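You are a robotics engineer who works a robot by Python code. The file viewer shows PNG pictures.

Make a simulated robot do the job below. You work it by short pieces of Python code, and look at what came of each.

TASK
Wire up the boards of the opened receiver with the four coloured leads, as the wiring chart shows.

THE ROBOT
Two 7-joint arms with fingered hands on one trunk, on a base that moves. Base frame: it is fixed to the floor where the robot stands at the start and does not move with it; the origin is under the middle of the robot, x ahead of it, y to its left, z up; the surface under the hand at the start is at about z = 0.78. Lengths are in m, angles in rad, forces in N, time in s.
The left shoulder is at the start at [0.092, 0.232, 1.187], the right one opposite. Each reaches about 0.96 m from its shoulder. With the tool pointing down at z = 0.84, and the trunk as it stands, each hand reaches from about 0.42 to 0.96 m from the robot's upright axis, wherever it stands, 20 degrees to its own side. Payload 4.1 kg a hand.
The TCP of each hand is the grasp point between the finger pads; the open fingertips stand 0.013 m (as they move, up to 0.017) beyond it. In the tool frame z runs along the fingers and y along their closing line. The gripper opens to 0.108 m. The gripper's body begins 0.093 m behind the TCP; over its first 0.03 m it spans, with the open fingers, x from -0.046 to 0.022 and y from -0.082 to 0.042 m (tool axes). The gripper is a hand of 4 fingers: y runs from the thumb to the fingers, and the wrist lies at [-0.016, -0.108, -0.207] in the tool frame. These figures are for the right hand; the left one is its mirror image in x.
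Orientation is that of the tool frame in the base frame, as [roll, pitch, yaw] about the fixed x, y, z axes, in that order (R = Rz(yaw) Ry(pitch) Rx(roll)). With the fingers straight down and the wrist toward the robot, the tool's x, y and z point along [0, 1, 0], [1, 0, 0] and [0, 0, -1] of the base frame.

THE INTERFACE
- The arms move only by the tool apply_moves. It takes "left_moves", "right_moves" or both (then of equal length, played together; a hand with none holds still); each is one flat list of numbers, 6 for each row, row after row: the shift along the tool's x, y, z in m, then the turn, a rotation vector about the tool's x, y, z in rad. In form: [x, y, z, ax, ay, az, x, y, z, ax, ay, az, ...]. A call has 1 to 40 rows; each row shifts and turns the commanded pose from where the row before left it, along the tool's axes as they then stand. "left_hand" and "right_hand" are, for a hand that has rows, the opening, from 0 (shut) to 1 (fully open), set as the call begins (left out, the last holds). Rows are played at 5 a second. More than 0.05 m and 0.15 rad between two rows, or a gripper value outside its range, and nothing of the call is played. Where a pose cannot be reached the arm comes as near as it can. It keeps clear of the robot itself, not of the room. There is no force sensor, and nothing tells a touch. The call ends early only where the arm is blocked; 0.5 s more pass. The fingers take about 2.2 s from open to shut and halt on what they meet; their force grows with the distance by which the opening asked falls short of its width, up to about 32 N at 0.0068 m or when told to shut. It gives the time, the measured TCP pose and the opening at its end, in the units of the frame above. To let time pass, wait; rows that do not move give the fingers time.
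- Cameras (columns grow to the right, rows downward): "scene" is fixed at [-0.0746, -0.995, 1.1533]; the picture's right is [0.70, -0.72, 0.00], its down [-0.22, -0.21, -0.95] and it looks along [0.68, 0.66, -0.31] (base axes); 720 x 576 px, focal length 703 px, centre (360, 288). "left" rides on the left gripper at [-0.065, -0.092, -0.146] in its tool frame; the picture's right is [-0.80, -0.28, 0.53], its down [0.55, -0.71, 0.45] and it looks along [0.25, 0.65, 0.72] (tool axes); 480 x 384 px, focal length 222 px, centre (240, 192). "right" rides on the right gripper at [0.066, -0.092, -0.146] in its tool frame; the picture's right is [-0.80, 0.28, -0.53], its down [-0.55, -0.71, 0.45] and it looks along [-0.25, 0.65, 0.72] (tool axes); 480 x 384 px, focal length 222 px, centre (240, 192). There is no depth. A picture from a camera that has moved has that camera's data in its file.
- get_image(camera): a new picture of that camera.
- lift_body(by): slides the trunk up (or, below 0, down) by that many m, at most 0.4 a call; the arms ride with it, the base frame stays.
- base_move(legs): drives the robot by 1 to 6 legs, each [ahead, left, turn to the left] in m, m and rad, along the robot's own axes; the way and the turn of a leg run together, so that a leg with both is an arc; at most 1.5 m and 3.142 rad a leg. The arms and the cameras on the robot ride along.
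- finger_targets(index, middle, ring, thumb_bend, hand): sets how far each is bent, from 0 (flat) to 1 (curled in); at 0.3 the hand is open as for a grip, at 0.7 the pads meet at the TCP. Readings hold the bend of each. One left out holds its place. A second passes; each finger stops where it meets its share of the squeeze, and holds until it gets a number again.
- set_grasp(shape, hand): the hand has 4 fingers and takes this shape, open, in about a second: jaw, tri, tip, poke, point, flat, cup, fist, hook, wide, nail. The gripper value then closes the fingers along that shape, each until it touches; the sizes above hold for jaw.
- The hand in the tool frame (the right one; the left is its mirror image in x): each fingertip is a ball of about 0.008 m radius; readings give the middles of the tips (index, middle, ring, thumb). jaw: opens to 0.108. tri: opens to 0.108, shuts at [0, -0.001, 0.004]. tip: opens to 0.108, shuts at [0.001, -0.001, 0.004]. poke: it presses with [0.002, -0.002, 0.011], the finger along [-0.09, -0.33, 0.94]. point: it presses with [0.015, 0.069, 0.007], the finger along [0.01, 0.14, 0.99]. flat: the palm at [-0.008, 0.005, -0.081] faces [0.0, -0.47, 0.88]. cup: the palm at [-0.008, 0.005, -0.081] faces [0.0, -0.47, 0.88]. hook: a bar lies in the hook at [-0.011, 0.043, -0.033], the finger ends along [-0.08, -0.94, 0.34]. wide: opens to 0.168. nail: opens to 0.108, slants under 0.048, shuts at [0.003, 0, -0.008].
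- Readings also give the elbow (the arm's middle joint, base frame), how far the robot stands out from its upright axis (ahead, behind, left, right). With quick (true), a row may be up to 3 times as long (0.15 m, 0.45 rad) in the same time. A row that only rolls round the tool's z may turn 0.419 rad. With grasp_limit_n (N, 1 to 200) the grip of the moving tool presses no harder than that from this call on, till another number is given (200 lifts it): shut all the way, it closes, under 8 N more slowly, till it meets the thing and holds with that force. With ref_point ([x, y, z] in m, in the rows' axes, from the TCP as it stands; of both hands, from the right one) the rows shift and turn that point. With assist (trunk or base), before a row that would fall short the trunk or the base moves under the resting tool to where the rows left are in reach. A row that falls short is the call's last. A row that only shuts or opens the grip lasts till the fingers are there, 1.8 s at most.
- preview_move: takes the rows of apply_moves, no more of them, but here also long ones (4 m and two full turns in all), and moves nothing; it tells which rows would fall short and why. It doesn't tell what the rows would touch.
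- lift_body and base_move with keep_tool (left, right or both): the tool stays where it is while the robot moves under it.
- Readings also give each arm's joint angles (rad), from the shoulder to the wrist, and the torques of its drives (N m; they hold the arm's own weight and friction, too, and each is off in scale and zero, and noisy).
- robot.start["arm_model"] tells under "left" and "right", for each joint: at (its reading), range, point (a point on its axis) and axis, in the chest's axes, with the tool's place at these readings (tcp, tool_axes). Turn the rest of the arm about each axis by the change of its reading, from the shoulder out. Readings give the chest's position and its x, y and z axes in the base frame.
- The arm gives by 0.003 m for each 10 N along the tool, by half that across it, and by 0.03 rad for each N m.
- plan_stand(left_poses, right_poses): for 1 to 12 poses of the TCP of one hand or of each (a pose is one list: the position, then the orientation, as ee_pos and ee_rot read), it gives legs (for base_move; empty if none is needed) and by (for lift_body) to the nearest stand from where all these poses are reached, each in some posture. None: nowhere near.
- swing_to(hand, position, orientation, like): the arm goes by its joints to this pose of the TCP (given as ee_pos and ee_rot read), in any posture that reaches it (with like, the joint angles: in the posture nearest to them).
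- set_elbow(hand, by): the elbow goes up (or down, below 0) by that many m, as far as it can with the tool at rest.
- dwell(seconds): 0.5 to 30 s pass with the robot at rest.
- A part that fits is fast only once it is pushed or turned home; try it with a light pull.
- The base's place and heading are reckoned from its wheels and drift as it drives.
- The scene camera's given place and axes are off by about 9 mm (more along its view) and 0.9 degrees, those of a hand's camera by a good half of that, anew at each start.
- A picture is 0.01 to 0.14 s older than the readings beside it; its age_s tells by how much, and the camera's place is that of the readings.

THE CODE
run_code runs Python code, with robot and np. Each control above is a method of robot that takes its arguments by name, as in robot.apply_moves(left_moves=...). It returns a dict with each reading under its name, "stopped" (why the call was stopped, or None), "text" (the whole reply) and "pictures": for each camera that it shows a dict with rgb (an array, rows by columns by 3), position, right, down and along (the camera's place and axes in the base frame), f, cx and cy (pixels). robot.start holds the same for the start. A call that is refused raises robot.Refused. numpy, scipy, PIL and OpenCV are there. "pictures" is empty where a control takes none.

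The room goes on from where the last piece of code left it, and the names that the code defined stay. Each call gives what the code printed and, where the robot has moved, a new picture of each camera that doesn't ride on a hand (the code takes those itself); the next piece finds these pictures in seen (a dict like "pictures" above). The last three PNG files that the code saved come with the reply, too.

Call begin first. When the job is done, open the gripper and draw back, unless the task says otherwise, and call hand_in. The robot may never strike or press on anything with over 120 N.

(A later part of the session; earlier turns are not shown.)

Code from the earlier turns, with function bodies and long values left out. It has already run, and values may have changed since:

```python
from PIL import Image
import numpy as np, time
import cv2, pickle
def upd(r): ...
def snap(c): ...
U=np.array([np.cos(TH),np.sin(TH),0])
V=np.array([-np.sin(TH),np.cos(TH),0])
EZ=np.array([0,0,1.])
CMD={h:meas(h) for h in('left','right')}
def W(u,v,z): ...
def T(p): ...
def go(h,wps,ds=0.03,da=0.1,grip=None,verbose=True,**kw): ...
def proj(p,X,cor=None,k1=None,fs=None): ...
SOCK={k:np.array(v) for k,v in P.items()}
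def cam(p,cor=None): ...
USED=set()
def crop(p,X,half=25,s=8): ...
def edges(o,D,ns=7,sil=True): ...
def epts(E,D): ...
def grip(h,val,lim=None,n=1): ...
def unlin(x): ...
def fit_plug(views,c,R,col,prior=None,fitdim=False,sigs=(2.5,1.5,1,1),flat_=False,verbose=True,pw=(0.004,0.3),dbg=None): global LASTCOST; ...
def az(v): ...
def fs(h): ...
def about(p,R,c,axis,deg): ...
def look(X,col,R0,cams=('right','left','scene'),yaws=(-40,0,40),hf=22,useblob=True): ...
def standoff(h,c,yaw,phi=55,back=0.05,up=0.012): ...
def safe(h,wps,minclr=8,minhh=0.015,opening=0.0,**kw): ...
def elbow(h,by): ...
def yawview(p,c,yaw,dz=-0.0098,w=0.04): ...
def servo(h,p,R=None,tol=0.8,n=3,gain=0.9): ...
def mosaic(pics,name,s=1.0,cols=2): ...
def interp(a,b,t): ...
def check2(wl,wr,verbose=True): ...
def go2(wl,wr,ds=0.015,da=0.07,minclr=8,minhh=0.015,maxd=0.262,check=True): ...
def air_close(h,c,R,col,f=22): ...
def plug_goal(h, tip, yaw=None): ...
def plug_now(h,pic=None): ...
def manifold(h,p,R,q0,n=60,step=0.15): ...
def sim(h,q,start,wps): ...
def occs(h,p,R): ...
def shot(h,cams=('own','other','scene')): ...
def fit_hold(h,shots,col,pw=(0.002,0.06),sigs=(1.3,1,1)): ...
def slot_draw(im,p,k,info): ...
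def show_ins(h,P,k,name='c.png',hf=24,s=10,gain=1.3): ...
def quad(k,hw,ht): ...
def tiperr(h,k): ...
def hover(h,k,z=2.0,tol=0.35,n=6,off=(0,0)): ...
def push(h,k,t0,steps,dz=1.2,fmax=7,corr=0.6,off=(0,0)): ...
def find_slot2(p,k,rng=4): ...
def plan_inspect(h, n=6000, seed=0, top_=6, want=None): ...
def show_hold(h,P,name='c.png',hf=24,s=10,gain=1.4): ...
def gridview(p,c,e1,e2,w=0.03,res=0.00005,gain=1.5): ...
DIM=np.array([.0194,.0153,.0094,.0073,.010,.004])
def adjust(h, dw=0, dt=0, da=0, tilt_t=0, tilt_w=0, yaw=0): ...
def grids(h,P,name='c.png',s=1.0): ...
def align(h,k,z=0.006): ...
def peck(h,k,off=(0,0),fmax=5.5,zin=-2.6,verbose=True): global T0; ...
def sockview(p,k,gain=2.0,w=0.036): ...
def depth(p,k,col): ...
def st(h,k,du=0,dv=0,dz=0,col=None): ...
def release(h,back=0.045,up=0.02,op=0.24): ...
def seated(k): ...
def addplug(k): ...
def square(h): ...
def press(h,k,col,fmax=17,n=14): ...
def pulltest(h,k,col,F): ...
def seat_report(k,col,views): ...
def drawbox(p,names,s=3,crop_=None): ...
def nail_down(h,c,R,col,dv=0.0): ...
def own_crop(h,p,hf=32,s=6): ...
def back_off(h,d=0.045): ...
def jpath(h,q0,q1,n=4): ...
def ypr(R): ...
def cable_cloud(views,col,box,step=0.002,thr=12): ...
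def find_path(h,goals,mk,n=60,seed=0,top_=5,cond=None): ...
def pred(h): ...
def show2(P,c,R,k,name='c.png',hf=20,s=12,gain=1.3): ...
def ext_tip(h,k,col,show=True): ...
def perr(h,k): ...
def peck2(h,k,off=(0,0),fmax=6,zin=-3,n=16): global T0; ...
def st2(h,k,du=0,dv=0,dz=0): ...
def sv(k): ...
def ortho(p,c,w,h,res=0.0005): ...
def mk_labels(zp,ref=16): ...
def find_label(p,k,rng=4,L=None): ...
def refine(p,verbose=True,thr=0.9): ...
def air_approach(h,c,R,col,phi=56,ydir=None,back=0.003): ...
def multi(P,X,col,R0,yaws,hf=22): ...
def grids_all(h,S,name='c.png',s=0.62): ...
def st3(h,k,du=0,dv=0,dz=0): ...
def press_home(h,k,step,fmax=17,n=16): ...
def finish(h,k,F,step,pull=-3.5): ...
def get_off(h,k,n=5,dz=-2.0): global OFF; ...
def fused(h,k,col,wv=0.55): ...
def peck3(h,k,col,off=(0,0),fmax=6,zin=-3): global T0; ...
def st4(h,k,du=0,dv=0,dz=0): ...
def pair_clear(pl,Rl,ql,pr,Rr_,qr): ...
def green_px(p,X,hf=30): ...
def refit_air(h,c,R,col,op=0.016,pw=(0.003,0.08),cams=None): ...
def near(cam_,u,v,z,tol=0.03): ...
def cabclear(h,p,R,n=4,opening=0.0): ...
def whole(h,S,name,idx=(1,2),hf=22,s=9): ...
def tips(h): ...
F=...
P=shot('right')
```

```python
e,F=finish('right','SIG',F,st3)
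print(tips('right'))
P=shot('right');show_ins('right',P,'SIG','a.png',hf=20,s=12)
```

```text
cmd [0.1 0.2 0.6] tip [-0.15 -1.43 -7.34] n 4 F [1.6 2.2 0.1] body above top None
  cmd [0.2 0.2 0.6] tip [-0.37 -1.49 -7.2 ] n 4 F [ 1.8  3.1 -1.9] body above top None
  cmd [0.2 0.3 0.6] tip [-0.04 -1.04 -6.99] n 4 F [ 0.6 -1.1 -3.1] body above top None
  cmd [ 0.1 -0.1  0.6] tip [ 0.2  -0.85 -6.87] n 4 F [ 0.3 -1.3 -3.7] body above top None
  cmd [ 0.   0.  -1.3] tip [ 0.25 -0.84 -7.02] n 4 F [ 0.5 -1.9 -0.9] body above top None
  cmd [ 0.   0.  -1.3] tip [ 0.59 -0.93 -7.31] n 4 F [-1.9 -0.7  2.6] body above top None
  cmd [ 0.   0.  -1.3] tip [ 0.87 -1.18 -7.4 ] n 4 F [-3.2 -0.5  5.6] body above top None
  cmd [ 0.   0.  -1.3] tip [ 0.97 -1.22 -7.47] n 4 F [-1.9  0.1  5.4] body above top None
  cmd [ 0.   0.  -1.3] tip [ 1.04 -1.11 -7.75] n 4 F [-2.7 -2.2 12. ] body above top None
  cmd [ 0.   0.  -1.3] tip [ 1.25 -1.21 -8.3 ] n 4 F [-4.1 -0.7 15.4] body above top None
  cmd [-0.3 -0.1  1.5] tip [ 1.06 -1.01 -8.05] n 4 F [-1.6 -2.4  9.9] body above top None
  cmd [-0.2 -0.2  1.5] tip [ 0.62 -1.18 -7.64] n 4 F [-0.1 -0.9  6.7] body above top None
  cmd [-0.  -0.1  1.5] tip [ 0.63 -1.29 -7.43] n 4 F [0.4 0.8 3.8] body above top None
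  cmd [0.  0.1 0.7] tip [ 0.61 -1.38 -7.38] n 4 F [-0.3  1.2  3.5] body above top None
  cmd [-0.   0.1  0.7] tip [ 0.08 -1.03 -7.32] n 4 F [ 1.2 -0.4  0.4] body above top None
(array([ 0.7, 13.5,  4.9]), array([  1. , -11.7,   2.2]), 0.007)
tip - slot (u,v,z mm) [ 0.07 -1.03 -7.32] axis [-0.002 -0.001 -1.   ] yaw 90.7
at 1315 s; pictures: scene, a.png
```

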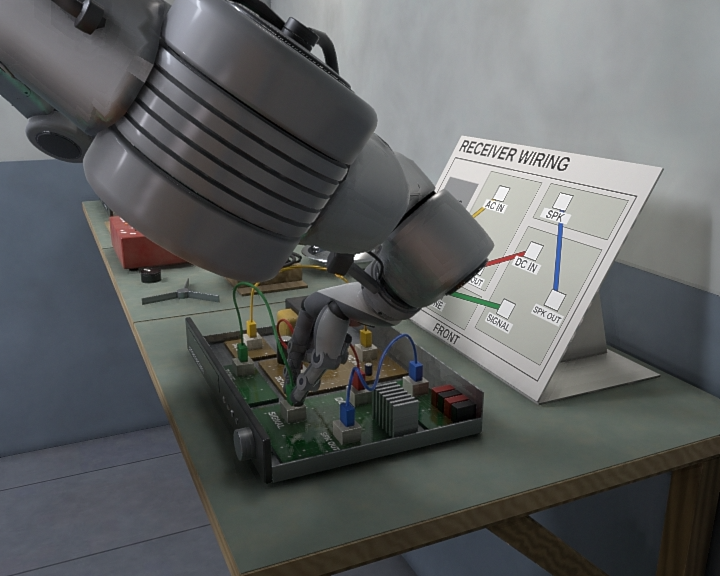

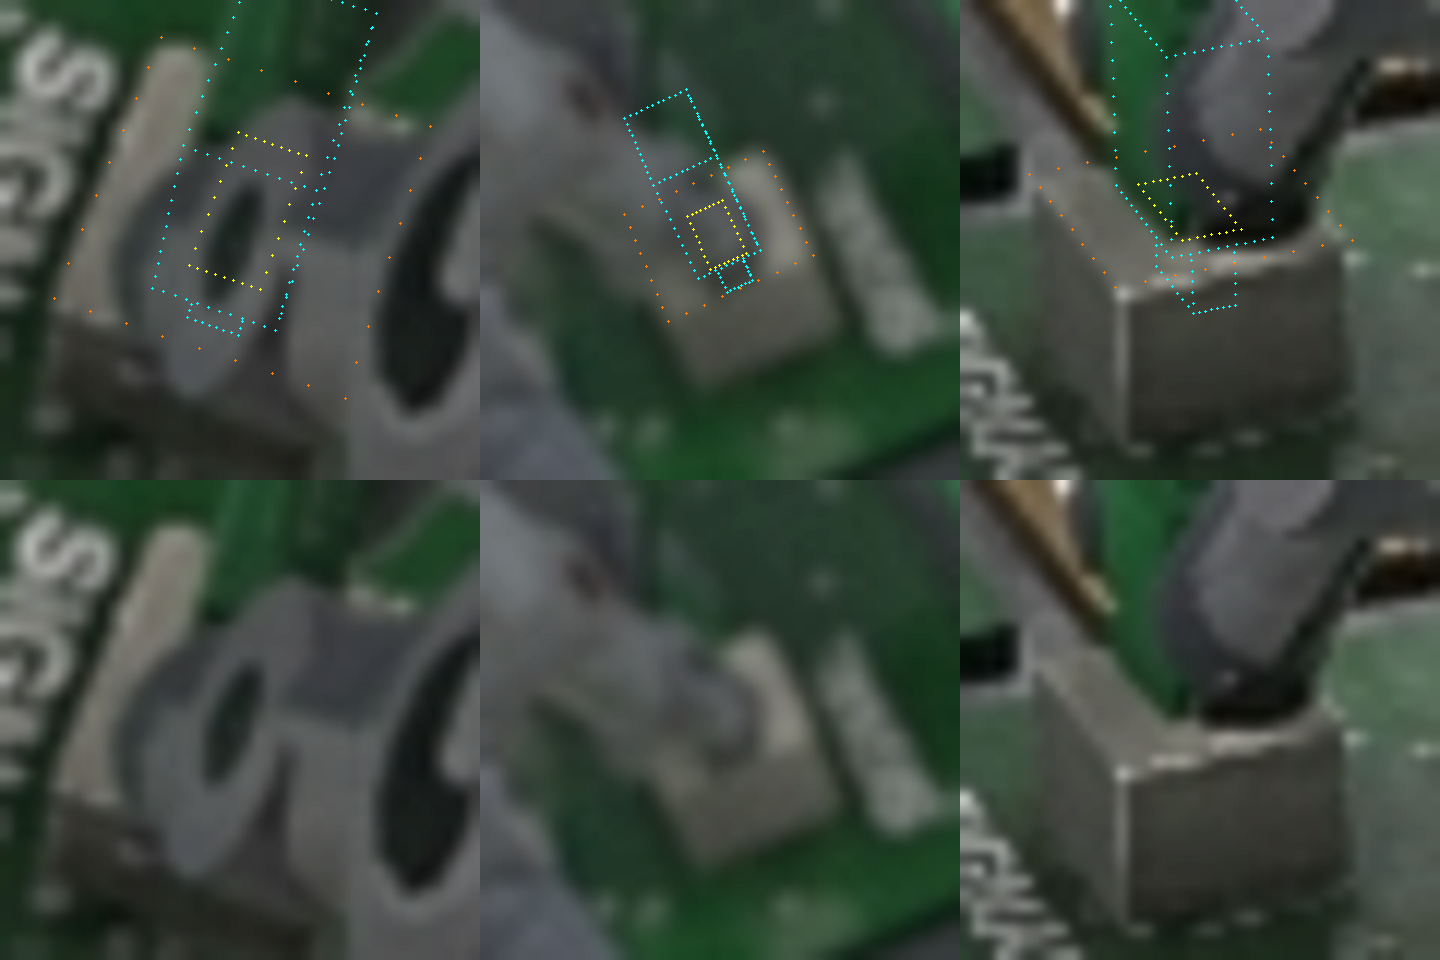

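```python
USED.add('SIG')
grip('right',0.2,None,5)
p,R=CMD['right'];pSIG=(p.copy(),R.copy())
go('right',[(p+0.012*EZ+0.002*U,R),(p+0.028*EZ+0.007*U,R)],ds=0.006)
P=shot('right');seat_report('SIG','green',P)
mosaic([p_['rgb'] for p_ in P[:2]],'b.png',1.6,2)
im,info=crop(P[2],SOCK['SIG']+0.03*EZ,70,7);Image.fromarray(im).save('a.png')
```

```text
right gap 0.0224 tips [0.0001, 0.0184, 0.0041] [-0.0011, -0.0183, 0.0028]
right uvz [ 0.5238 -0.3131  0.8538] err [ 0.1 -1.8  3. ] deg [-0.16  0.09 -0.23] gap 0.0224 q [ 0.77  0.74 -1.07  1.64  1.82 -1.12 -0.69]
SIG centre-slot [-0.1  0.6  9.7] axis [ 0.023  0.052 -0.998] yaw 92.4 cost 0.40
at 1319 s; pictures: scene, b.png, a.png
```

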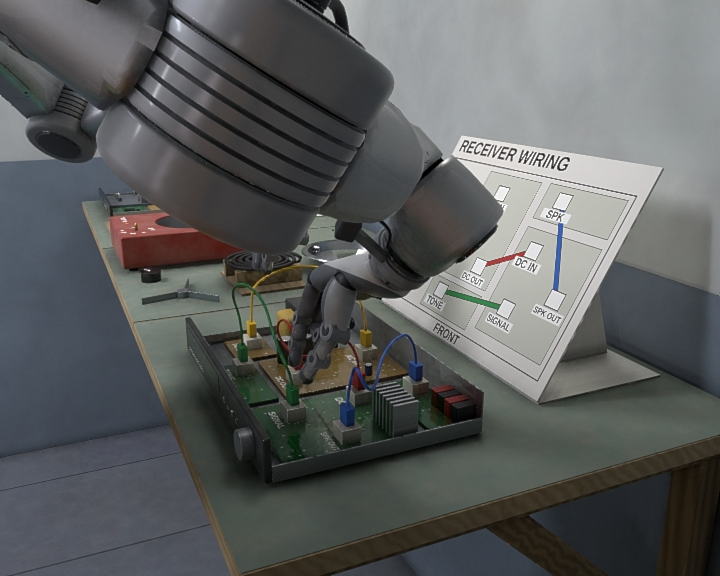

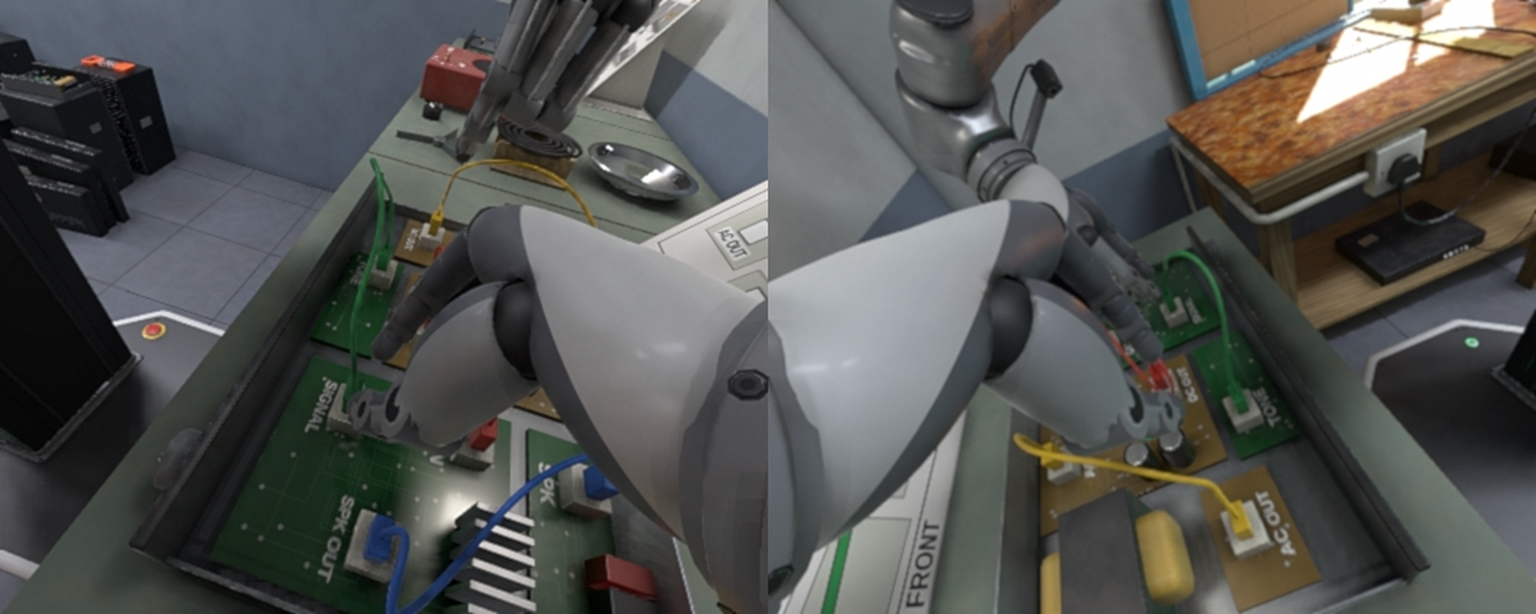

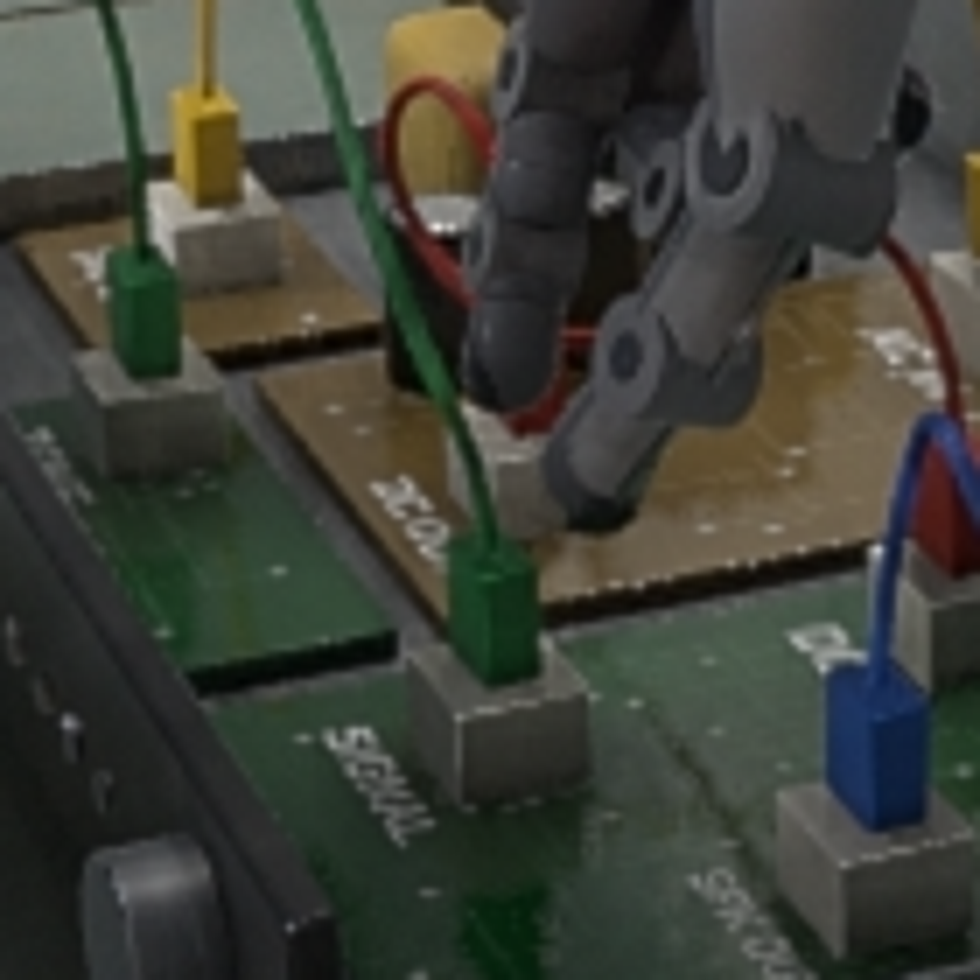

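```python
p,R=CMD['right']
go('right',[(p+0.03*EZ+0.008*U-0.004*V,R),(p+0.08*EZ+0.015*U-0.03*V,R),(p+0.10*EZ+0.015*U-0.07*V,R)],ds=0.012)
addplug('SIG')
P=shot('right')
mosaic([p_['rgb'] for p_ in P[:2]],'b.png',1.6,2)
COLS={'ACOUT':'yellow','ACIN':'yellow','DCOUT':'red','DCIN':'red','TONE':'green','SIG':'green','SPK':'blue','SPKOUT':'blue'}
im,info=crop(P[2],W(0.57,-0.25,0.83),130,4);Image.fromarray(np.clip(im*1.25,0,255).astype(np.uint8)).save('a.png')
```

```text
right uvz [ 0.5395 -0.3827  0.9511] err [ 0.8 -1.4  0.3] deg [ 0.05  0.04 -0.15] gap 0.0224 q [ 0.83  0.95 -0.96  1.76  1.98 -1.24 -0.68]
at 1322 s; pictures: scene, b.png, a.png
```

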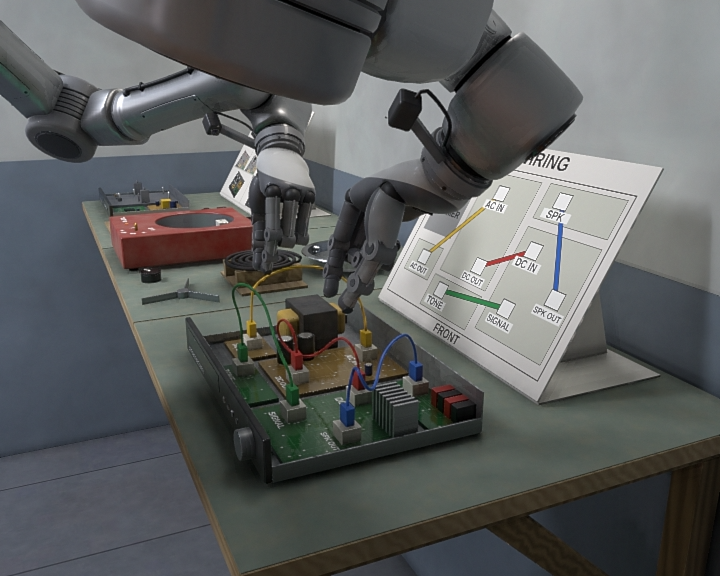

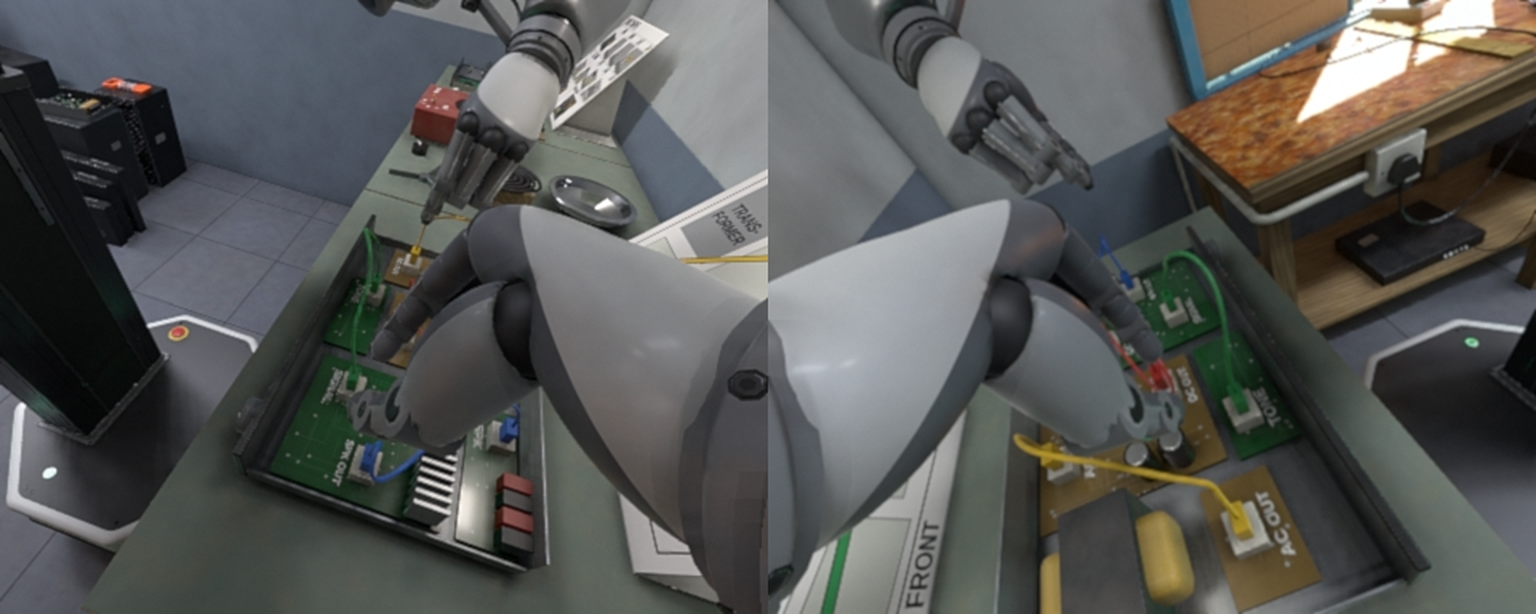

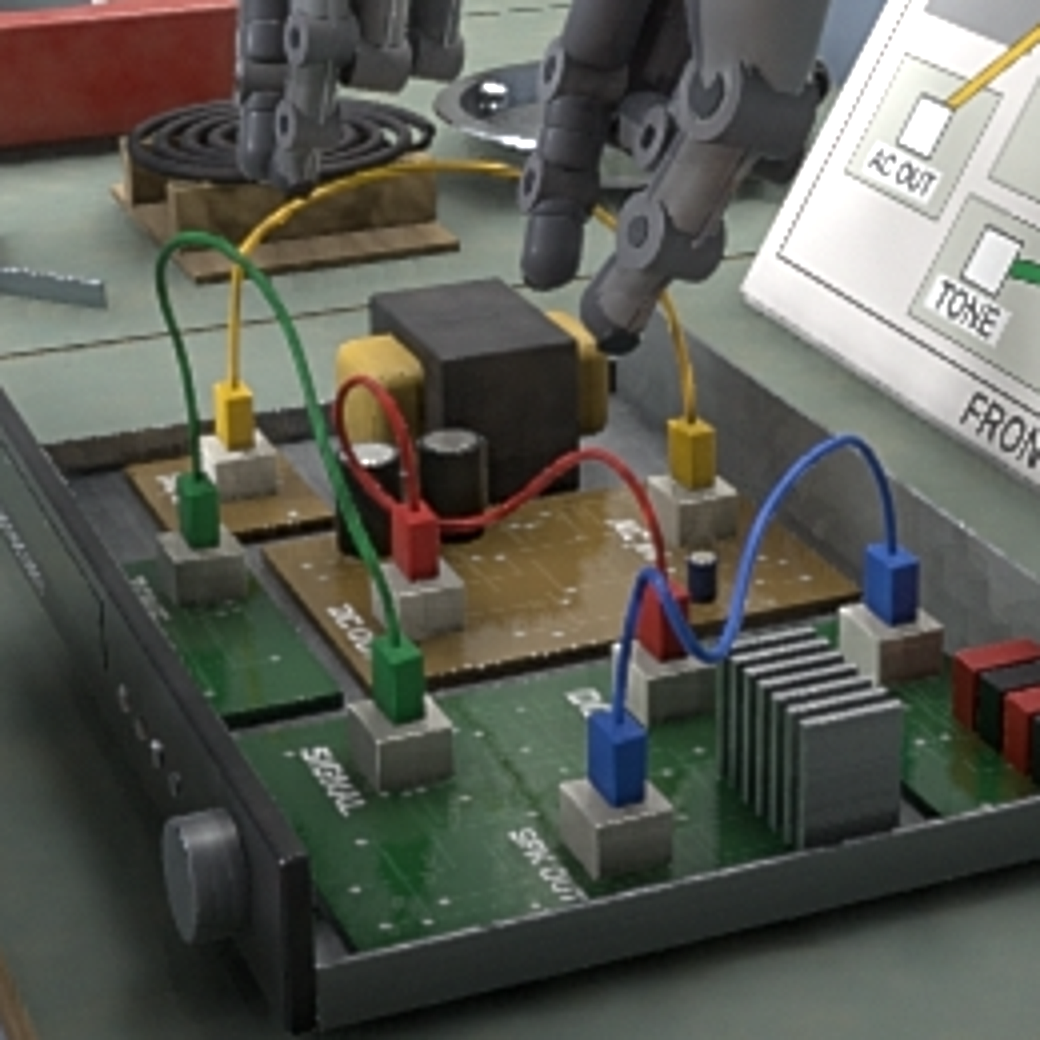

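```python
VW=[p_ for p_ in P]
pl,Rl=CMD['left'];pr,Rr=CMD['right']
def mv(h,u,v,z,R): safe(h,[(W(u,v,z),R)],ds=0.02,da=0.1,opening=0.022)
mv('left',0.54,-0.13,1.0,Rl)
mv('right',0.60,-0.39,0.97,Rr)
VW+= [x for x in shot('right')]
mv('right',0.66,-0.44,0.96,Rr)
VW+= [x for x in shot('right',('own',))]
mv('left',0.66,-0.16,0.99,Rl)
VW+= [x for x in shot('left',('own','scene'))]
mosaic([VW[i]['rgb'] for i in (3,4,6,7)],'b.png',1.5,2)
```

```text
left clear (75.6, 'pACOUT', 'thT') hands (0.138, 'ixMCP', 'ixMCP') joint margin 0.56 [ 0.7  0.7 -0.6  2.   1.6 -1.4 -0.5]
left uvz [ 0.5381 -0.129   0.9998] err [-1.9  1.  -0.2] deg [-0.02  0.3   0.12] gap 0.0213 q [ 0.65  0.7  -0.61  1.96  1.62 -1.37 -0.46]
right clear (105.7, 'pSPKOUT', 'ixT') hands (0.154, 'ixPIP', 'ixMCP') joint margin 0.64 [ 0.9  0.9 -0.9  1.5  2.  -1.4 -0.8]
right uvz [ 0.5993 -0.391   0.9682] err [-0.7 -1.  -1.8] deg [-0.06  0.27  0.01] gap 0.0224 q [ 0.92  0.86 -0.93  1.52  2.02 -1.37 -0.77]
right clear (123.7, 'rear', 'ixT') hands (0.175, 'rMCP', 'ixMCP') joint margin 0.46 [ 1.   0.8 -0.9  1.1  2.  -1.5 -1. ]
right uvz [ 0.6596 -0.4399  0.9624] err [-0.4  0.1  2.4] deg [ 0.1   0.15 -0.  ] gap 0.0224 q [ 0.99  0.77 -0.9   1.13  2.02 -1.54 -0.98]
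left clear (133.1, 'trafo', 'thT') hands (0.181, 'ixP', 'ixMCP') joint margin 0.59 [ 0.9  0.5 -0.7  1.4  1.6 -1.4 -0.7]
left uvz [ 0.6595 -0.1597  0.9885] err [-0.5  0.3 -1.5] deg [-0.19  0.36 -0.13] gap 0.0213 q [ 0.88  0.51 -0.64  1.44  1.65 -1.42 -0.7 ]
at 1327 s; pictures: scene, b.png
```

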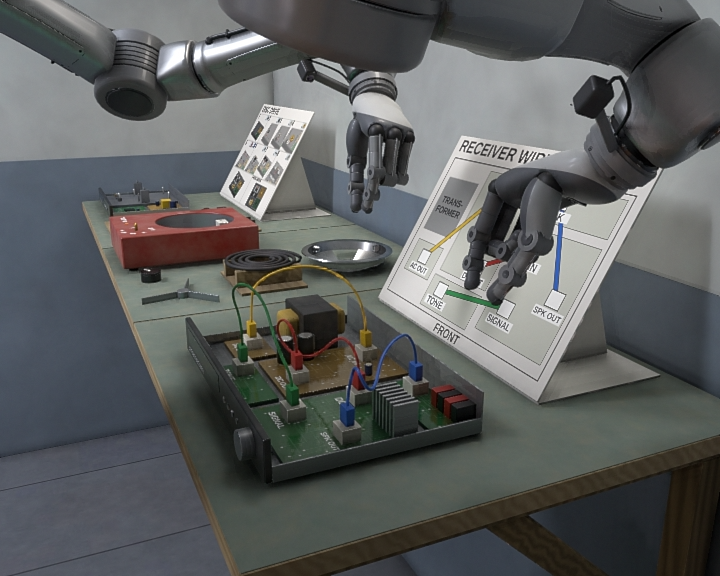

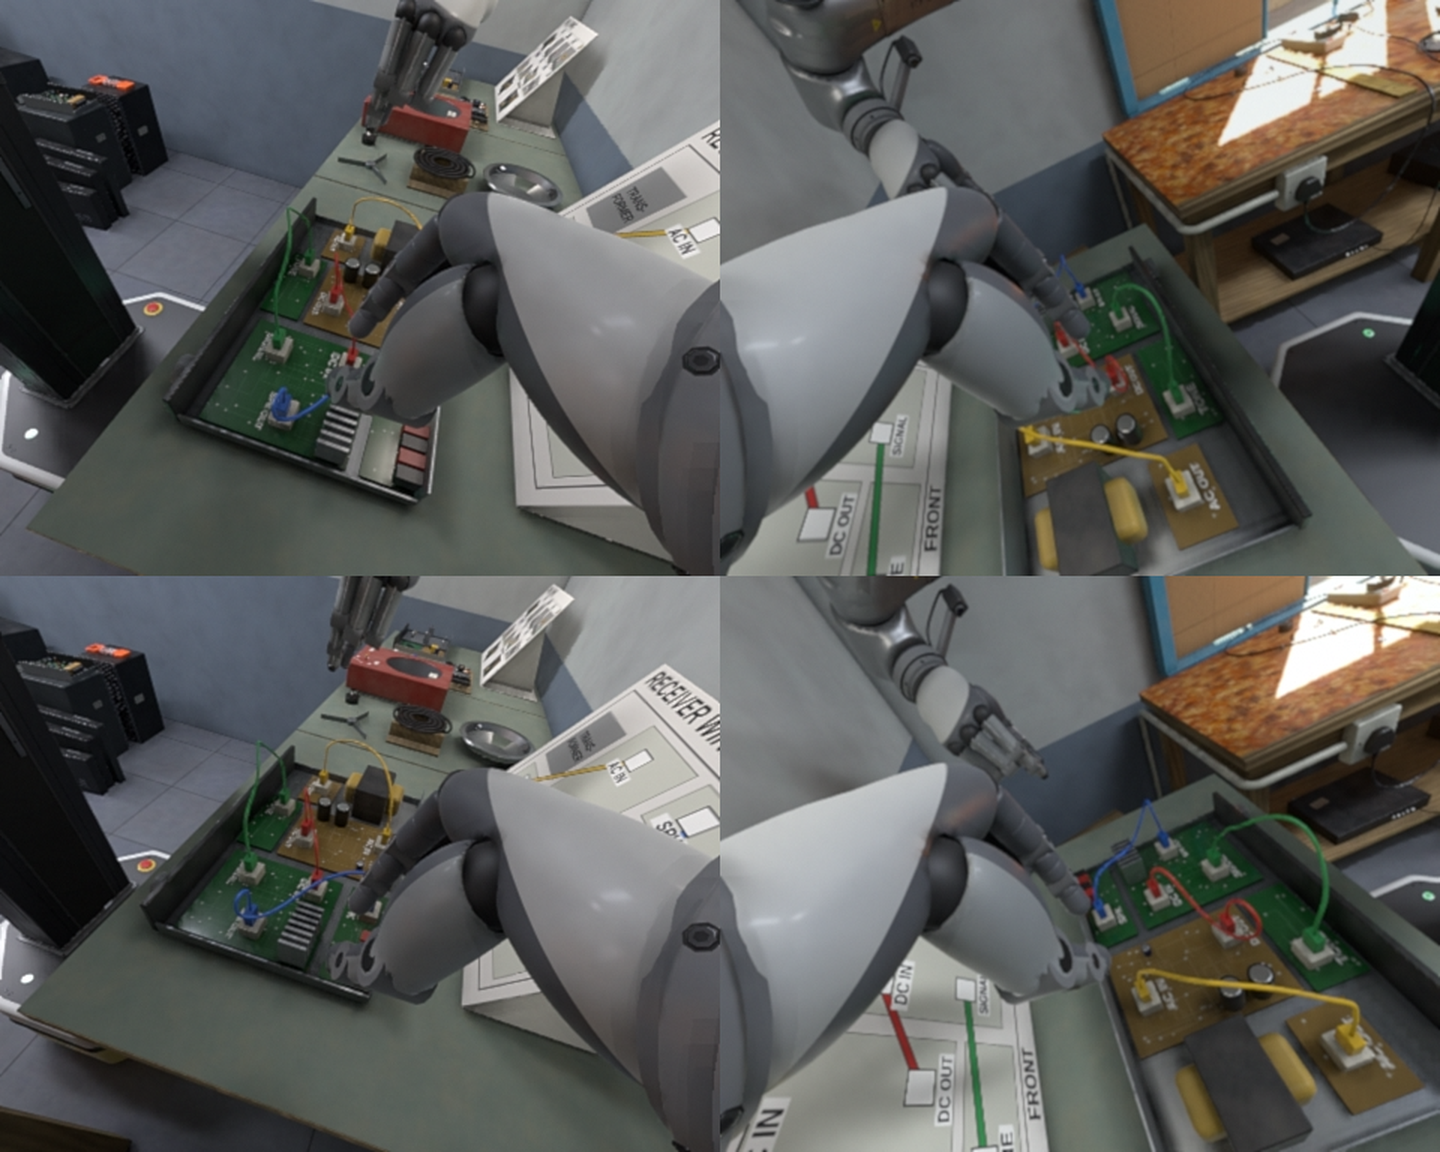

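```python
sel={'ACOUT':[1,3,4,6,7,8],'ACIN':[6,7,8],'DCOUT':[3,6,7,8],'DCIN':[6,7,8],'TONE':[0,1,3,4,6,7,8],'SIG':[0,1,3,4,6,7,8],'SPK':[0,7,8],'SPKOUT':[0,1,3,4,6,7,8]}
ims=[]
for k,col in COLS.items():
    seat_report(k,col,[VW[i] for i in sel[k]])
for k in COLS:
    c,R=seated(k);p=VW[8];s=12
    im,info=crop(p,c-0.003*EZ,15,s);im=np.clip(im*1.3,0,255).astype(np.uint8)
    o=R.T@(cam(p)[0]-c)
    X=epts(edges(o,DIM,8,False),DIM);X=X[X[:,2]<=DIM[0]/2+1e-4]
    for q in proj(p,c+X@R.T): cv2.circle(im,(int((q[0]-info[0])*s),int((q[1]-info[1])*s)),1,(0,255,255),-1)
    cv2.putText(im,k,(5,20),cv2.FONT_HERSHEY_SIMPLEX,0.7,(255,255,255),2);ims.append(im)
mosaic(ims,'a.png',1,4)
```

```text
ACOUT centre-slot [-0.  -0.3  9.9] axis [ 0.006  0.01  -1.   ] yaw 88.9 cost 0.55
ACIN centre-slot [0.  1.3 9.8] axis [ 0.037 -0.031 -0.999] yaw 92.7 cost 0.42
DCOUT centre-slot [0.2 1.  9.6] axis [ 0.011  0.038 -0.999] yaw 91.1 cost 0.41
DCIN centre-slot [ 0.2  0.6 10. ] axis [-0.02   0.044 -0.999] yaw 92.1 cost 0.87
TONE centre-slot [ 0.  -0.4 10.1] axis [ 0.018  0.037 -0.999] yaw 89.1 cost 0.33
SIG centre-slot [-0.   0.3  9.7] axis [ 0.004  0.023 -1.   ] yaw 93.7 cost 0.36
SPK centre-slot [-0.5  0.1  9.9] axis [ 0.051  0.058 -0.997] yaw 92.7 cost 0.45
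SPKOUT centre-slot [ 0.2 -0.6 10.3] axis [-0.014  0.059 -0.998] yaw 94.3 cost 0.46
at 1327 s; pictures: a.png
```

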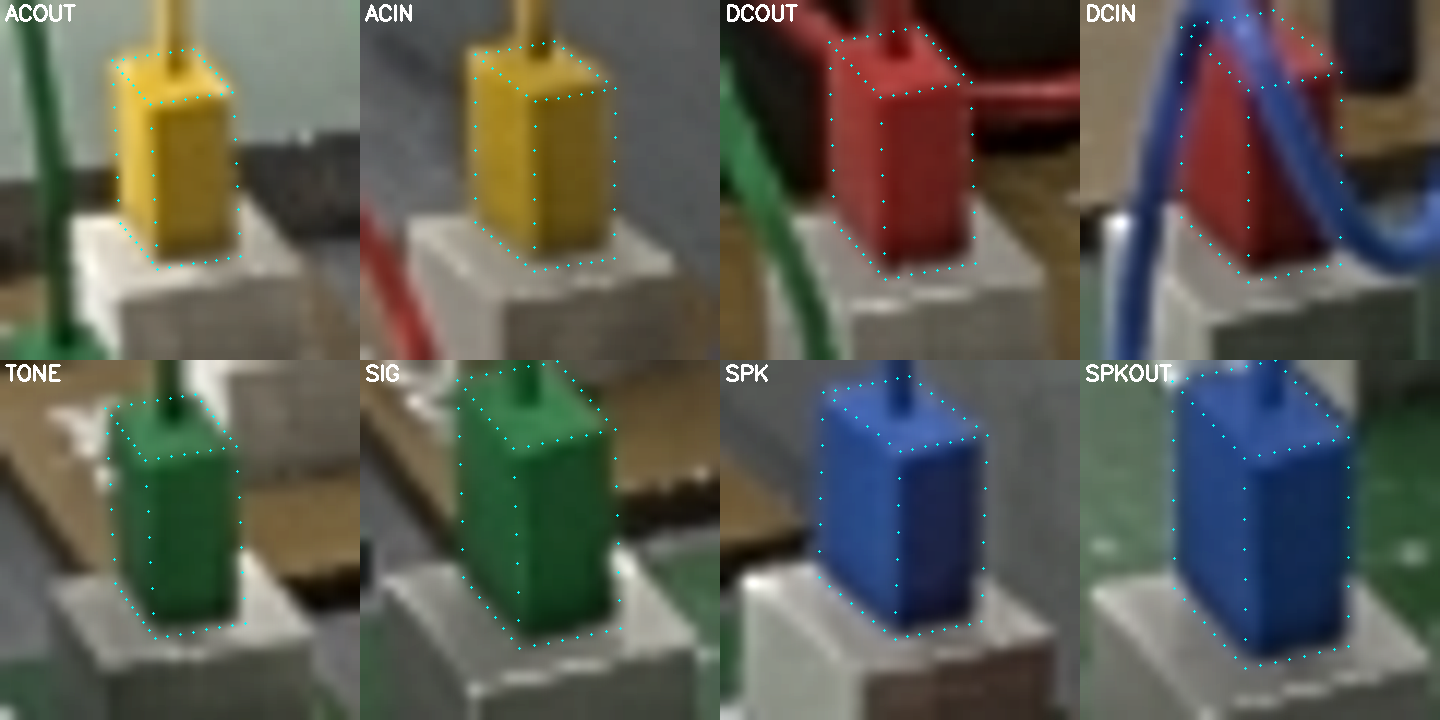

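```python
mv('right',0.58,-0.46,1.03,Rr)
mv('left',0.55,-0.08,1.06,Rl)
mv('right',0.48,-0.50,1.07,Rr)
mv('left',0.47,0.0,1.08,Rl)
grip('left',1.0,None,10);grip('right',1.0,None,10)
upd(robot.dwell(seconds=5))
s=snap('scene');s0=robot.start['pictures']['scene']['rgb']
a=np.array(s0)[170:500,70:680];b=np.array(s['rgb'])[170:500,70:680]
Image.fromarray(cv2.resize(np.vstack([a,b]).astype(np.uint8),None,fx=2,fy=2,interpolation=cv2.INTER_CUBIC)).save('a.png')
```

```text
right clear (131.6, 'rear', 'ixT') hands (0.183, 'ixP', 'ixMCP') joint margin 0.47 [ 0.9  1.  -0.8  1.6  2.1 -1.5 -0.8]
right uvz [ 0.5775 -0.4589  1.0314] err [-2.5  1.1  1.4] deg [-0.11  0.15 -0.02] gap 0.0219 q [ 0.91  1.06 -0.87  1.63  2.14 -1.44 -0.77]
left clear (138.7, 'trafo', 'thT') hands (0.211, 'ixMCP', 'rMCP') joint margin 0.55 [ 0.7  0.8 -0.5  2.   1.8 -1.5 -0.5]
left uvz [ 0.5505 -0.0799  1.0605] err [0.5 0.1 0.5] deg [-0.25 -0.04  0.  ] gap 0.0213 q [ 0.69  0.8  -0.49  1.98  1.77 -1.45 -0.47]
right clear (193.9, 'pSPKOUT', 'ixT') hands (0.286, 'ixPIP', 'ixMCP') joint margin 0.55 [ 0.8  1.3 -0.8  2.   2.3 -1.4 -0.7]
right uvz [ 0.4795 -0.503   1.069 ] err [-0.5 -3.  -1. ] deg [-0.21  0.15 -0.03] gap 0.0219 q [ 0.78  1.35 -0.79  1.98  2.26 -1.35 -0.75]
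left clear (208.8, 'trafo', 'thT') hands (0.332, 'ixMCP', 'ixMCP') joint margin 0.32 [ 0.5  1.  -0.3  2.2  1.9 -1.4 -0.5]
left uvz [0.4694 0.0009 1.0811] err [-0.6  0.9  1.1] deg [-0.25  0.08  0.  ] gap 0.0213 q [ 0.48  1.04 -0.3   2.2   1.94 -1.44 -0.5 ]
left gap 0.1052 tips [-0.0001, 0.0613, 0.0027] [0.0074, -0.0611, 0.0018]
right gap 0.1037 tips [-0.0003, 0.06, 0.0029] [-0.0064, -0.061, 0.002]
at 1348 s; pictures: scene, a.png
```

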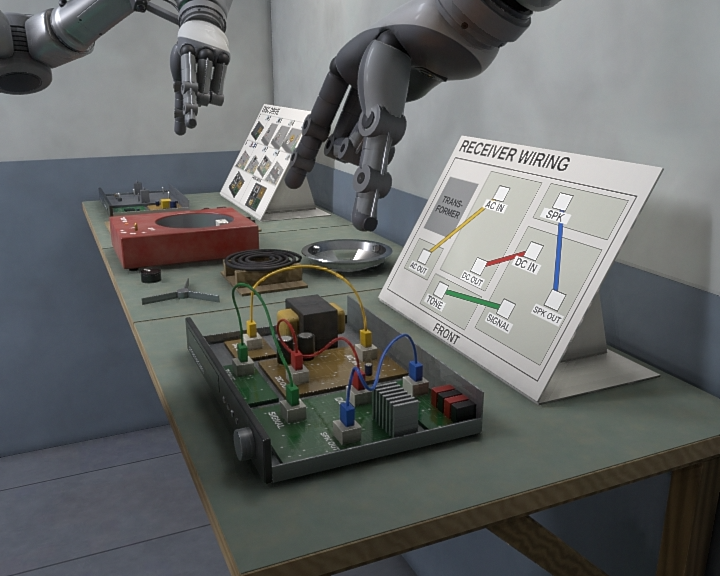

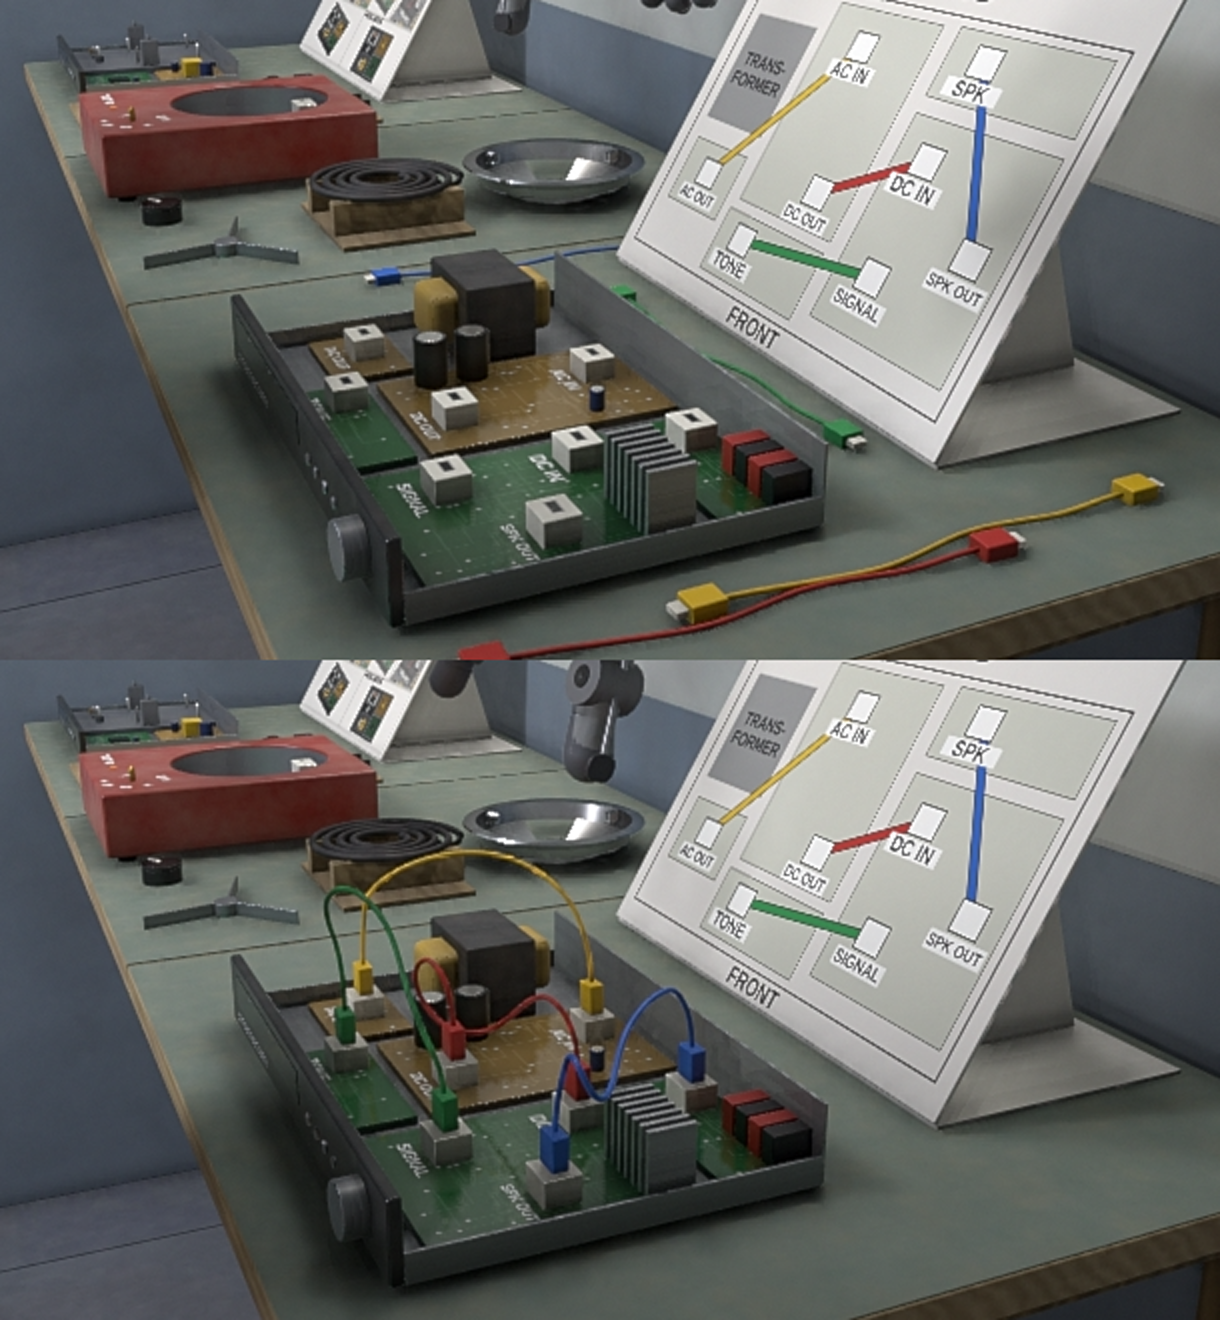

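Request:
hand_in()

```text
Handed in.
```

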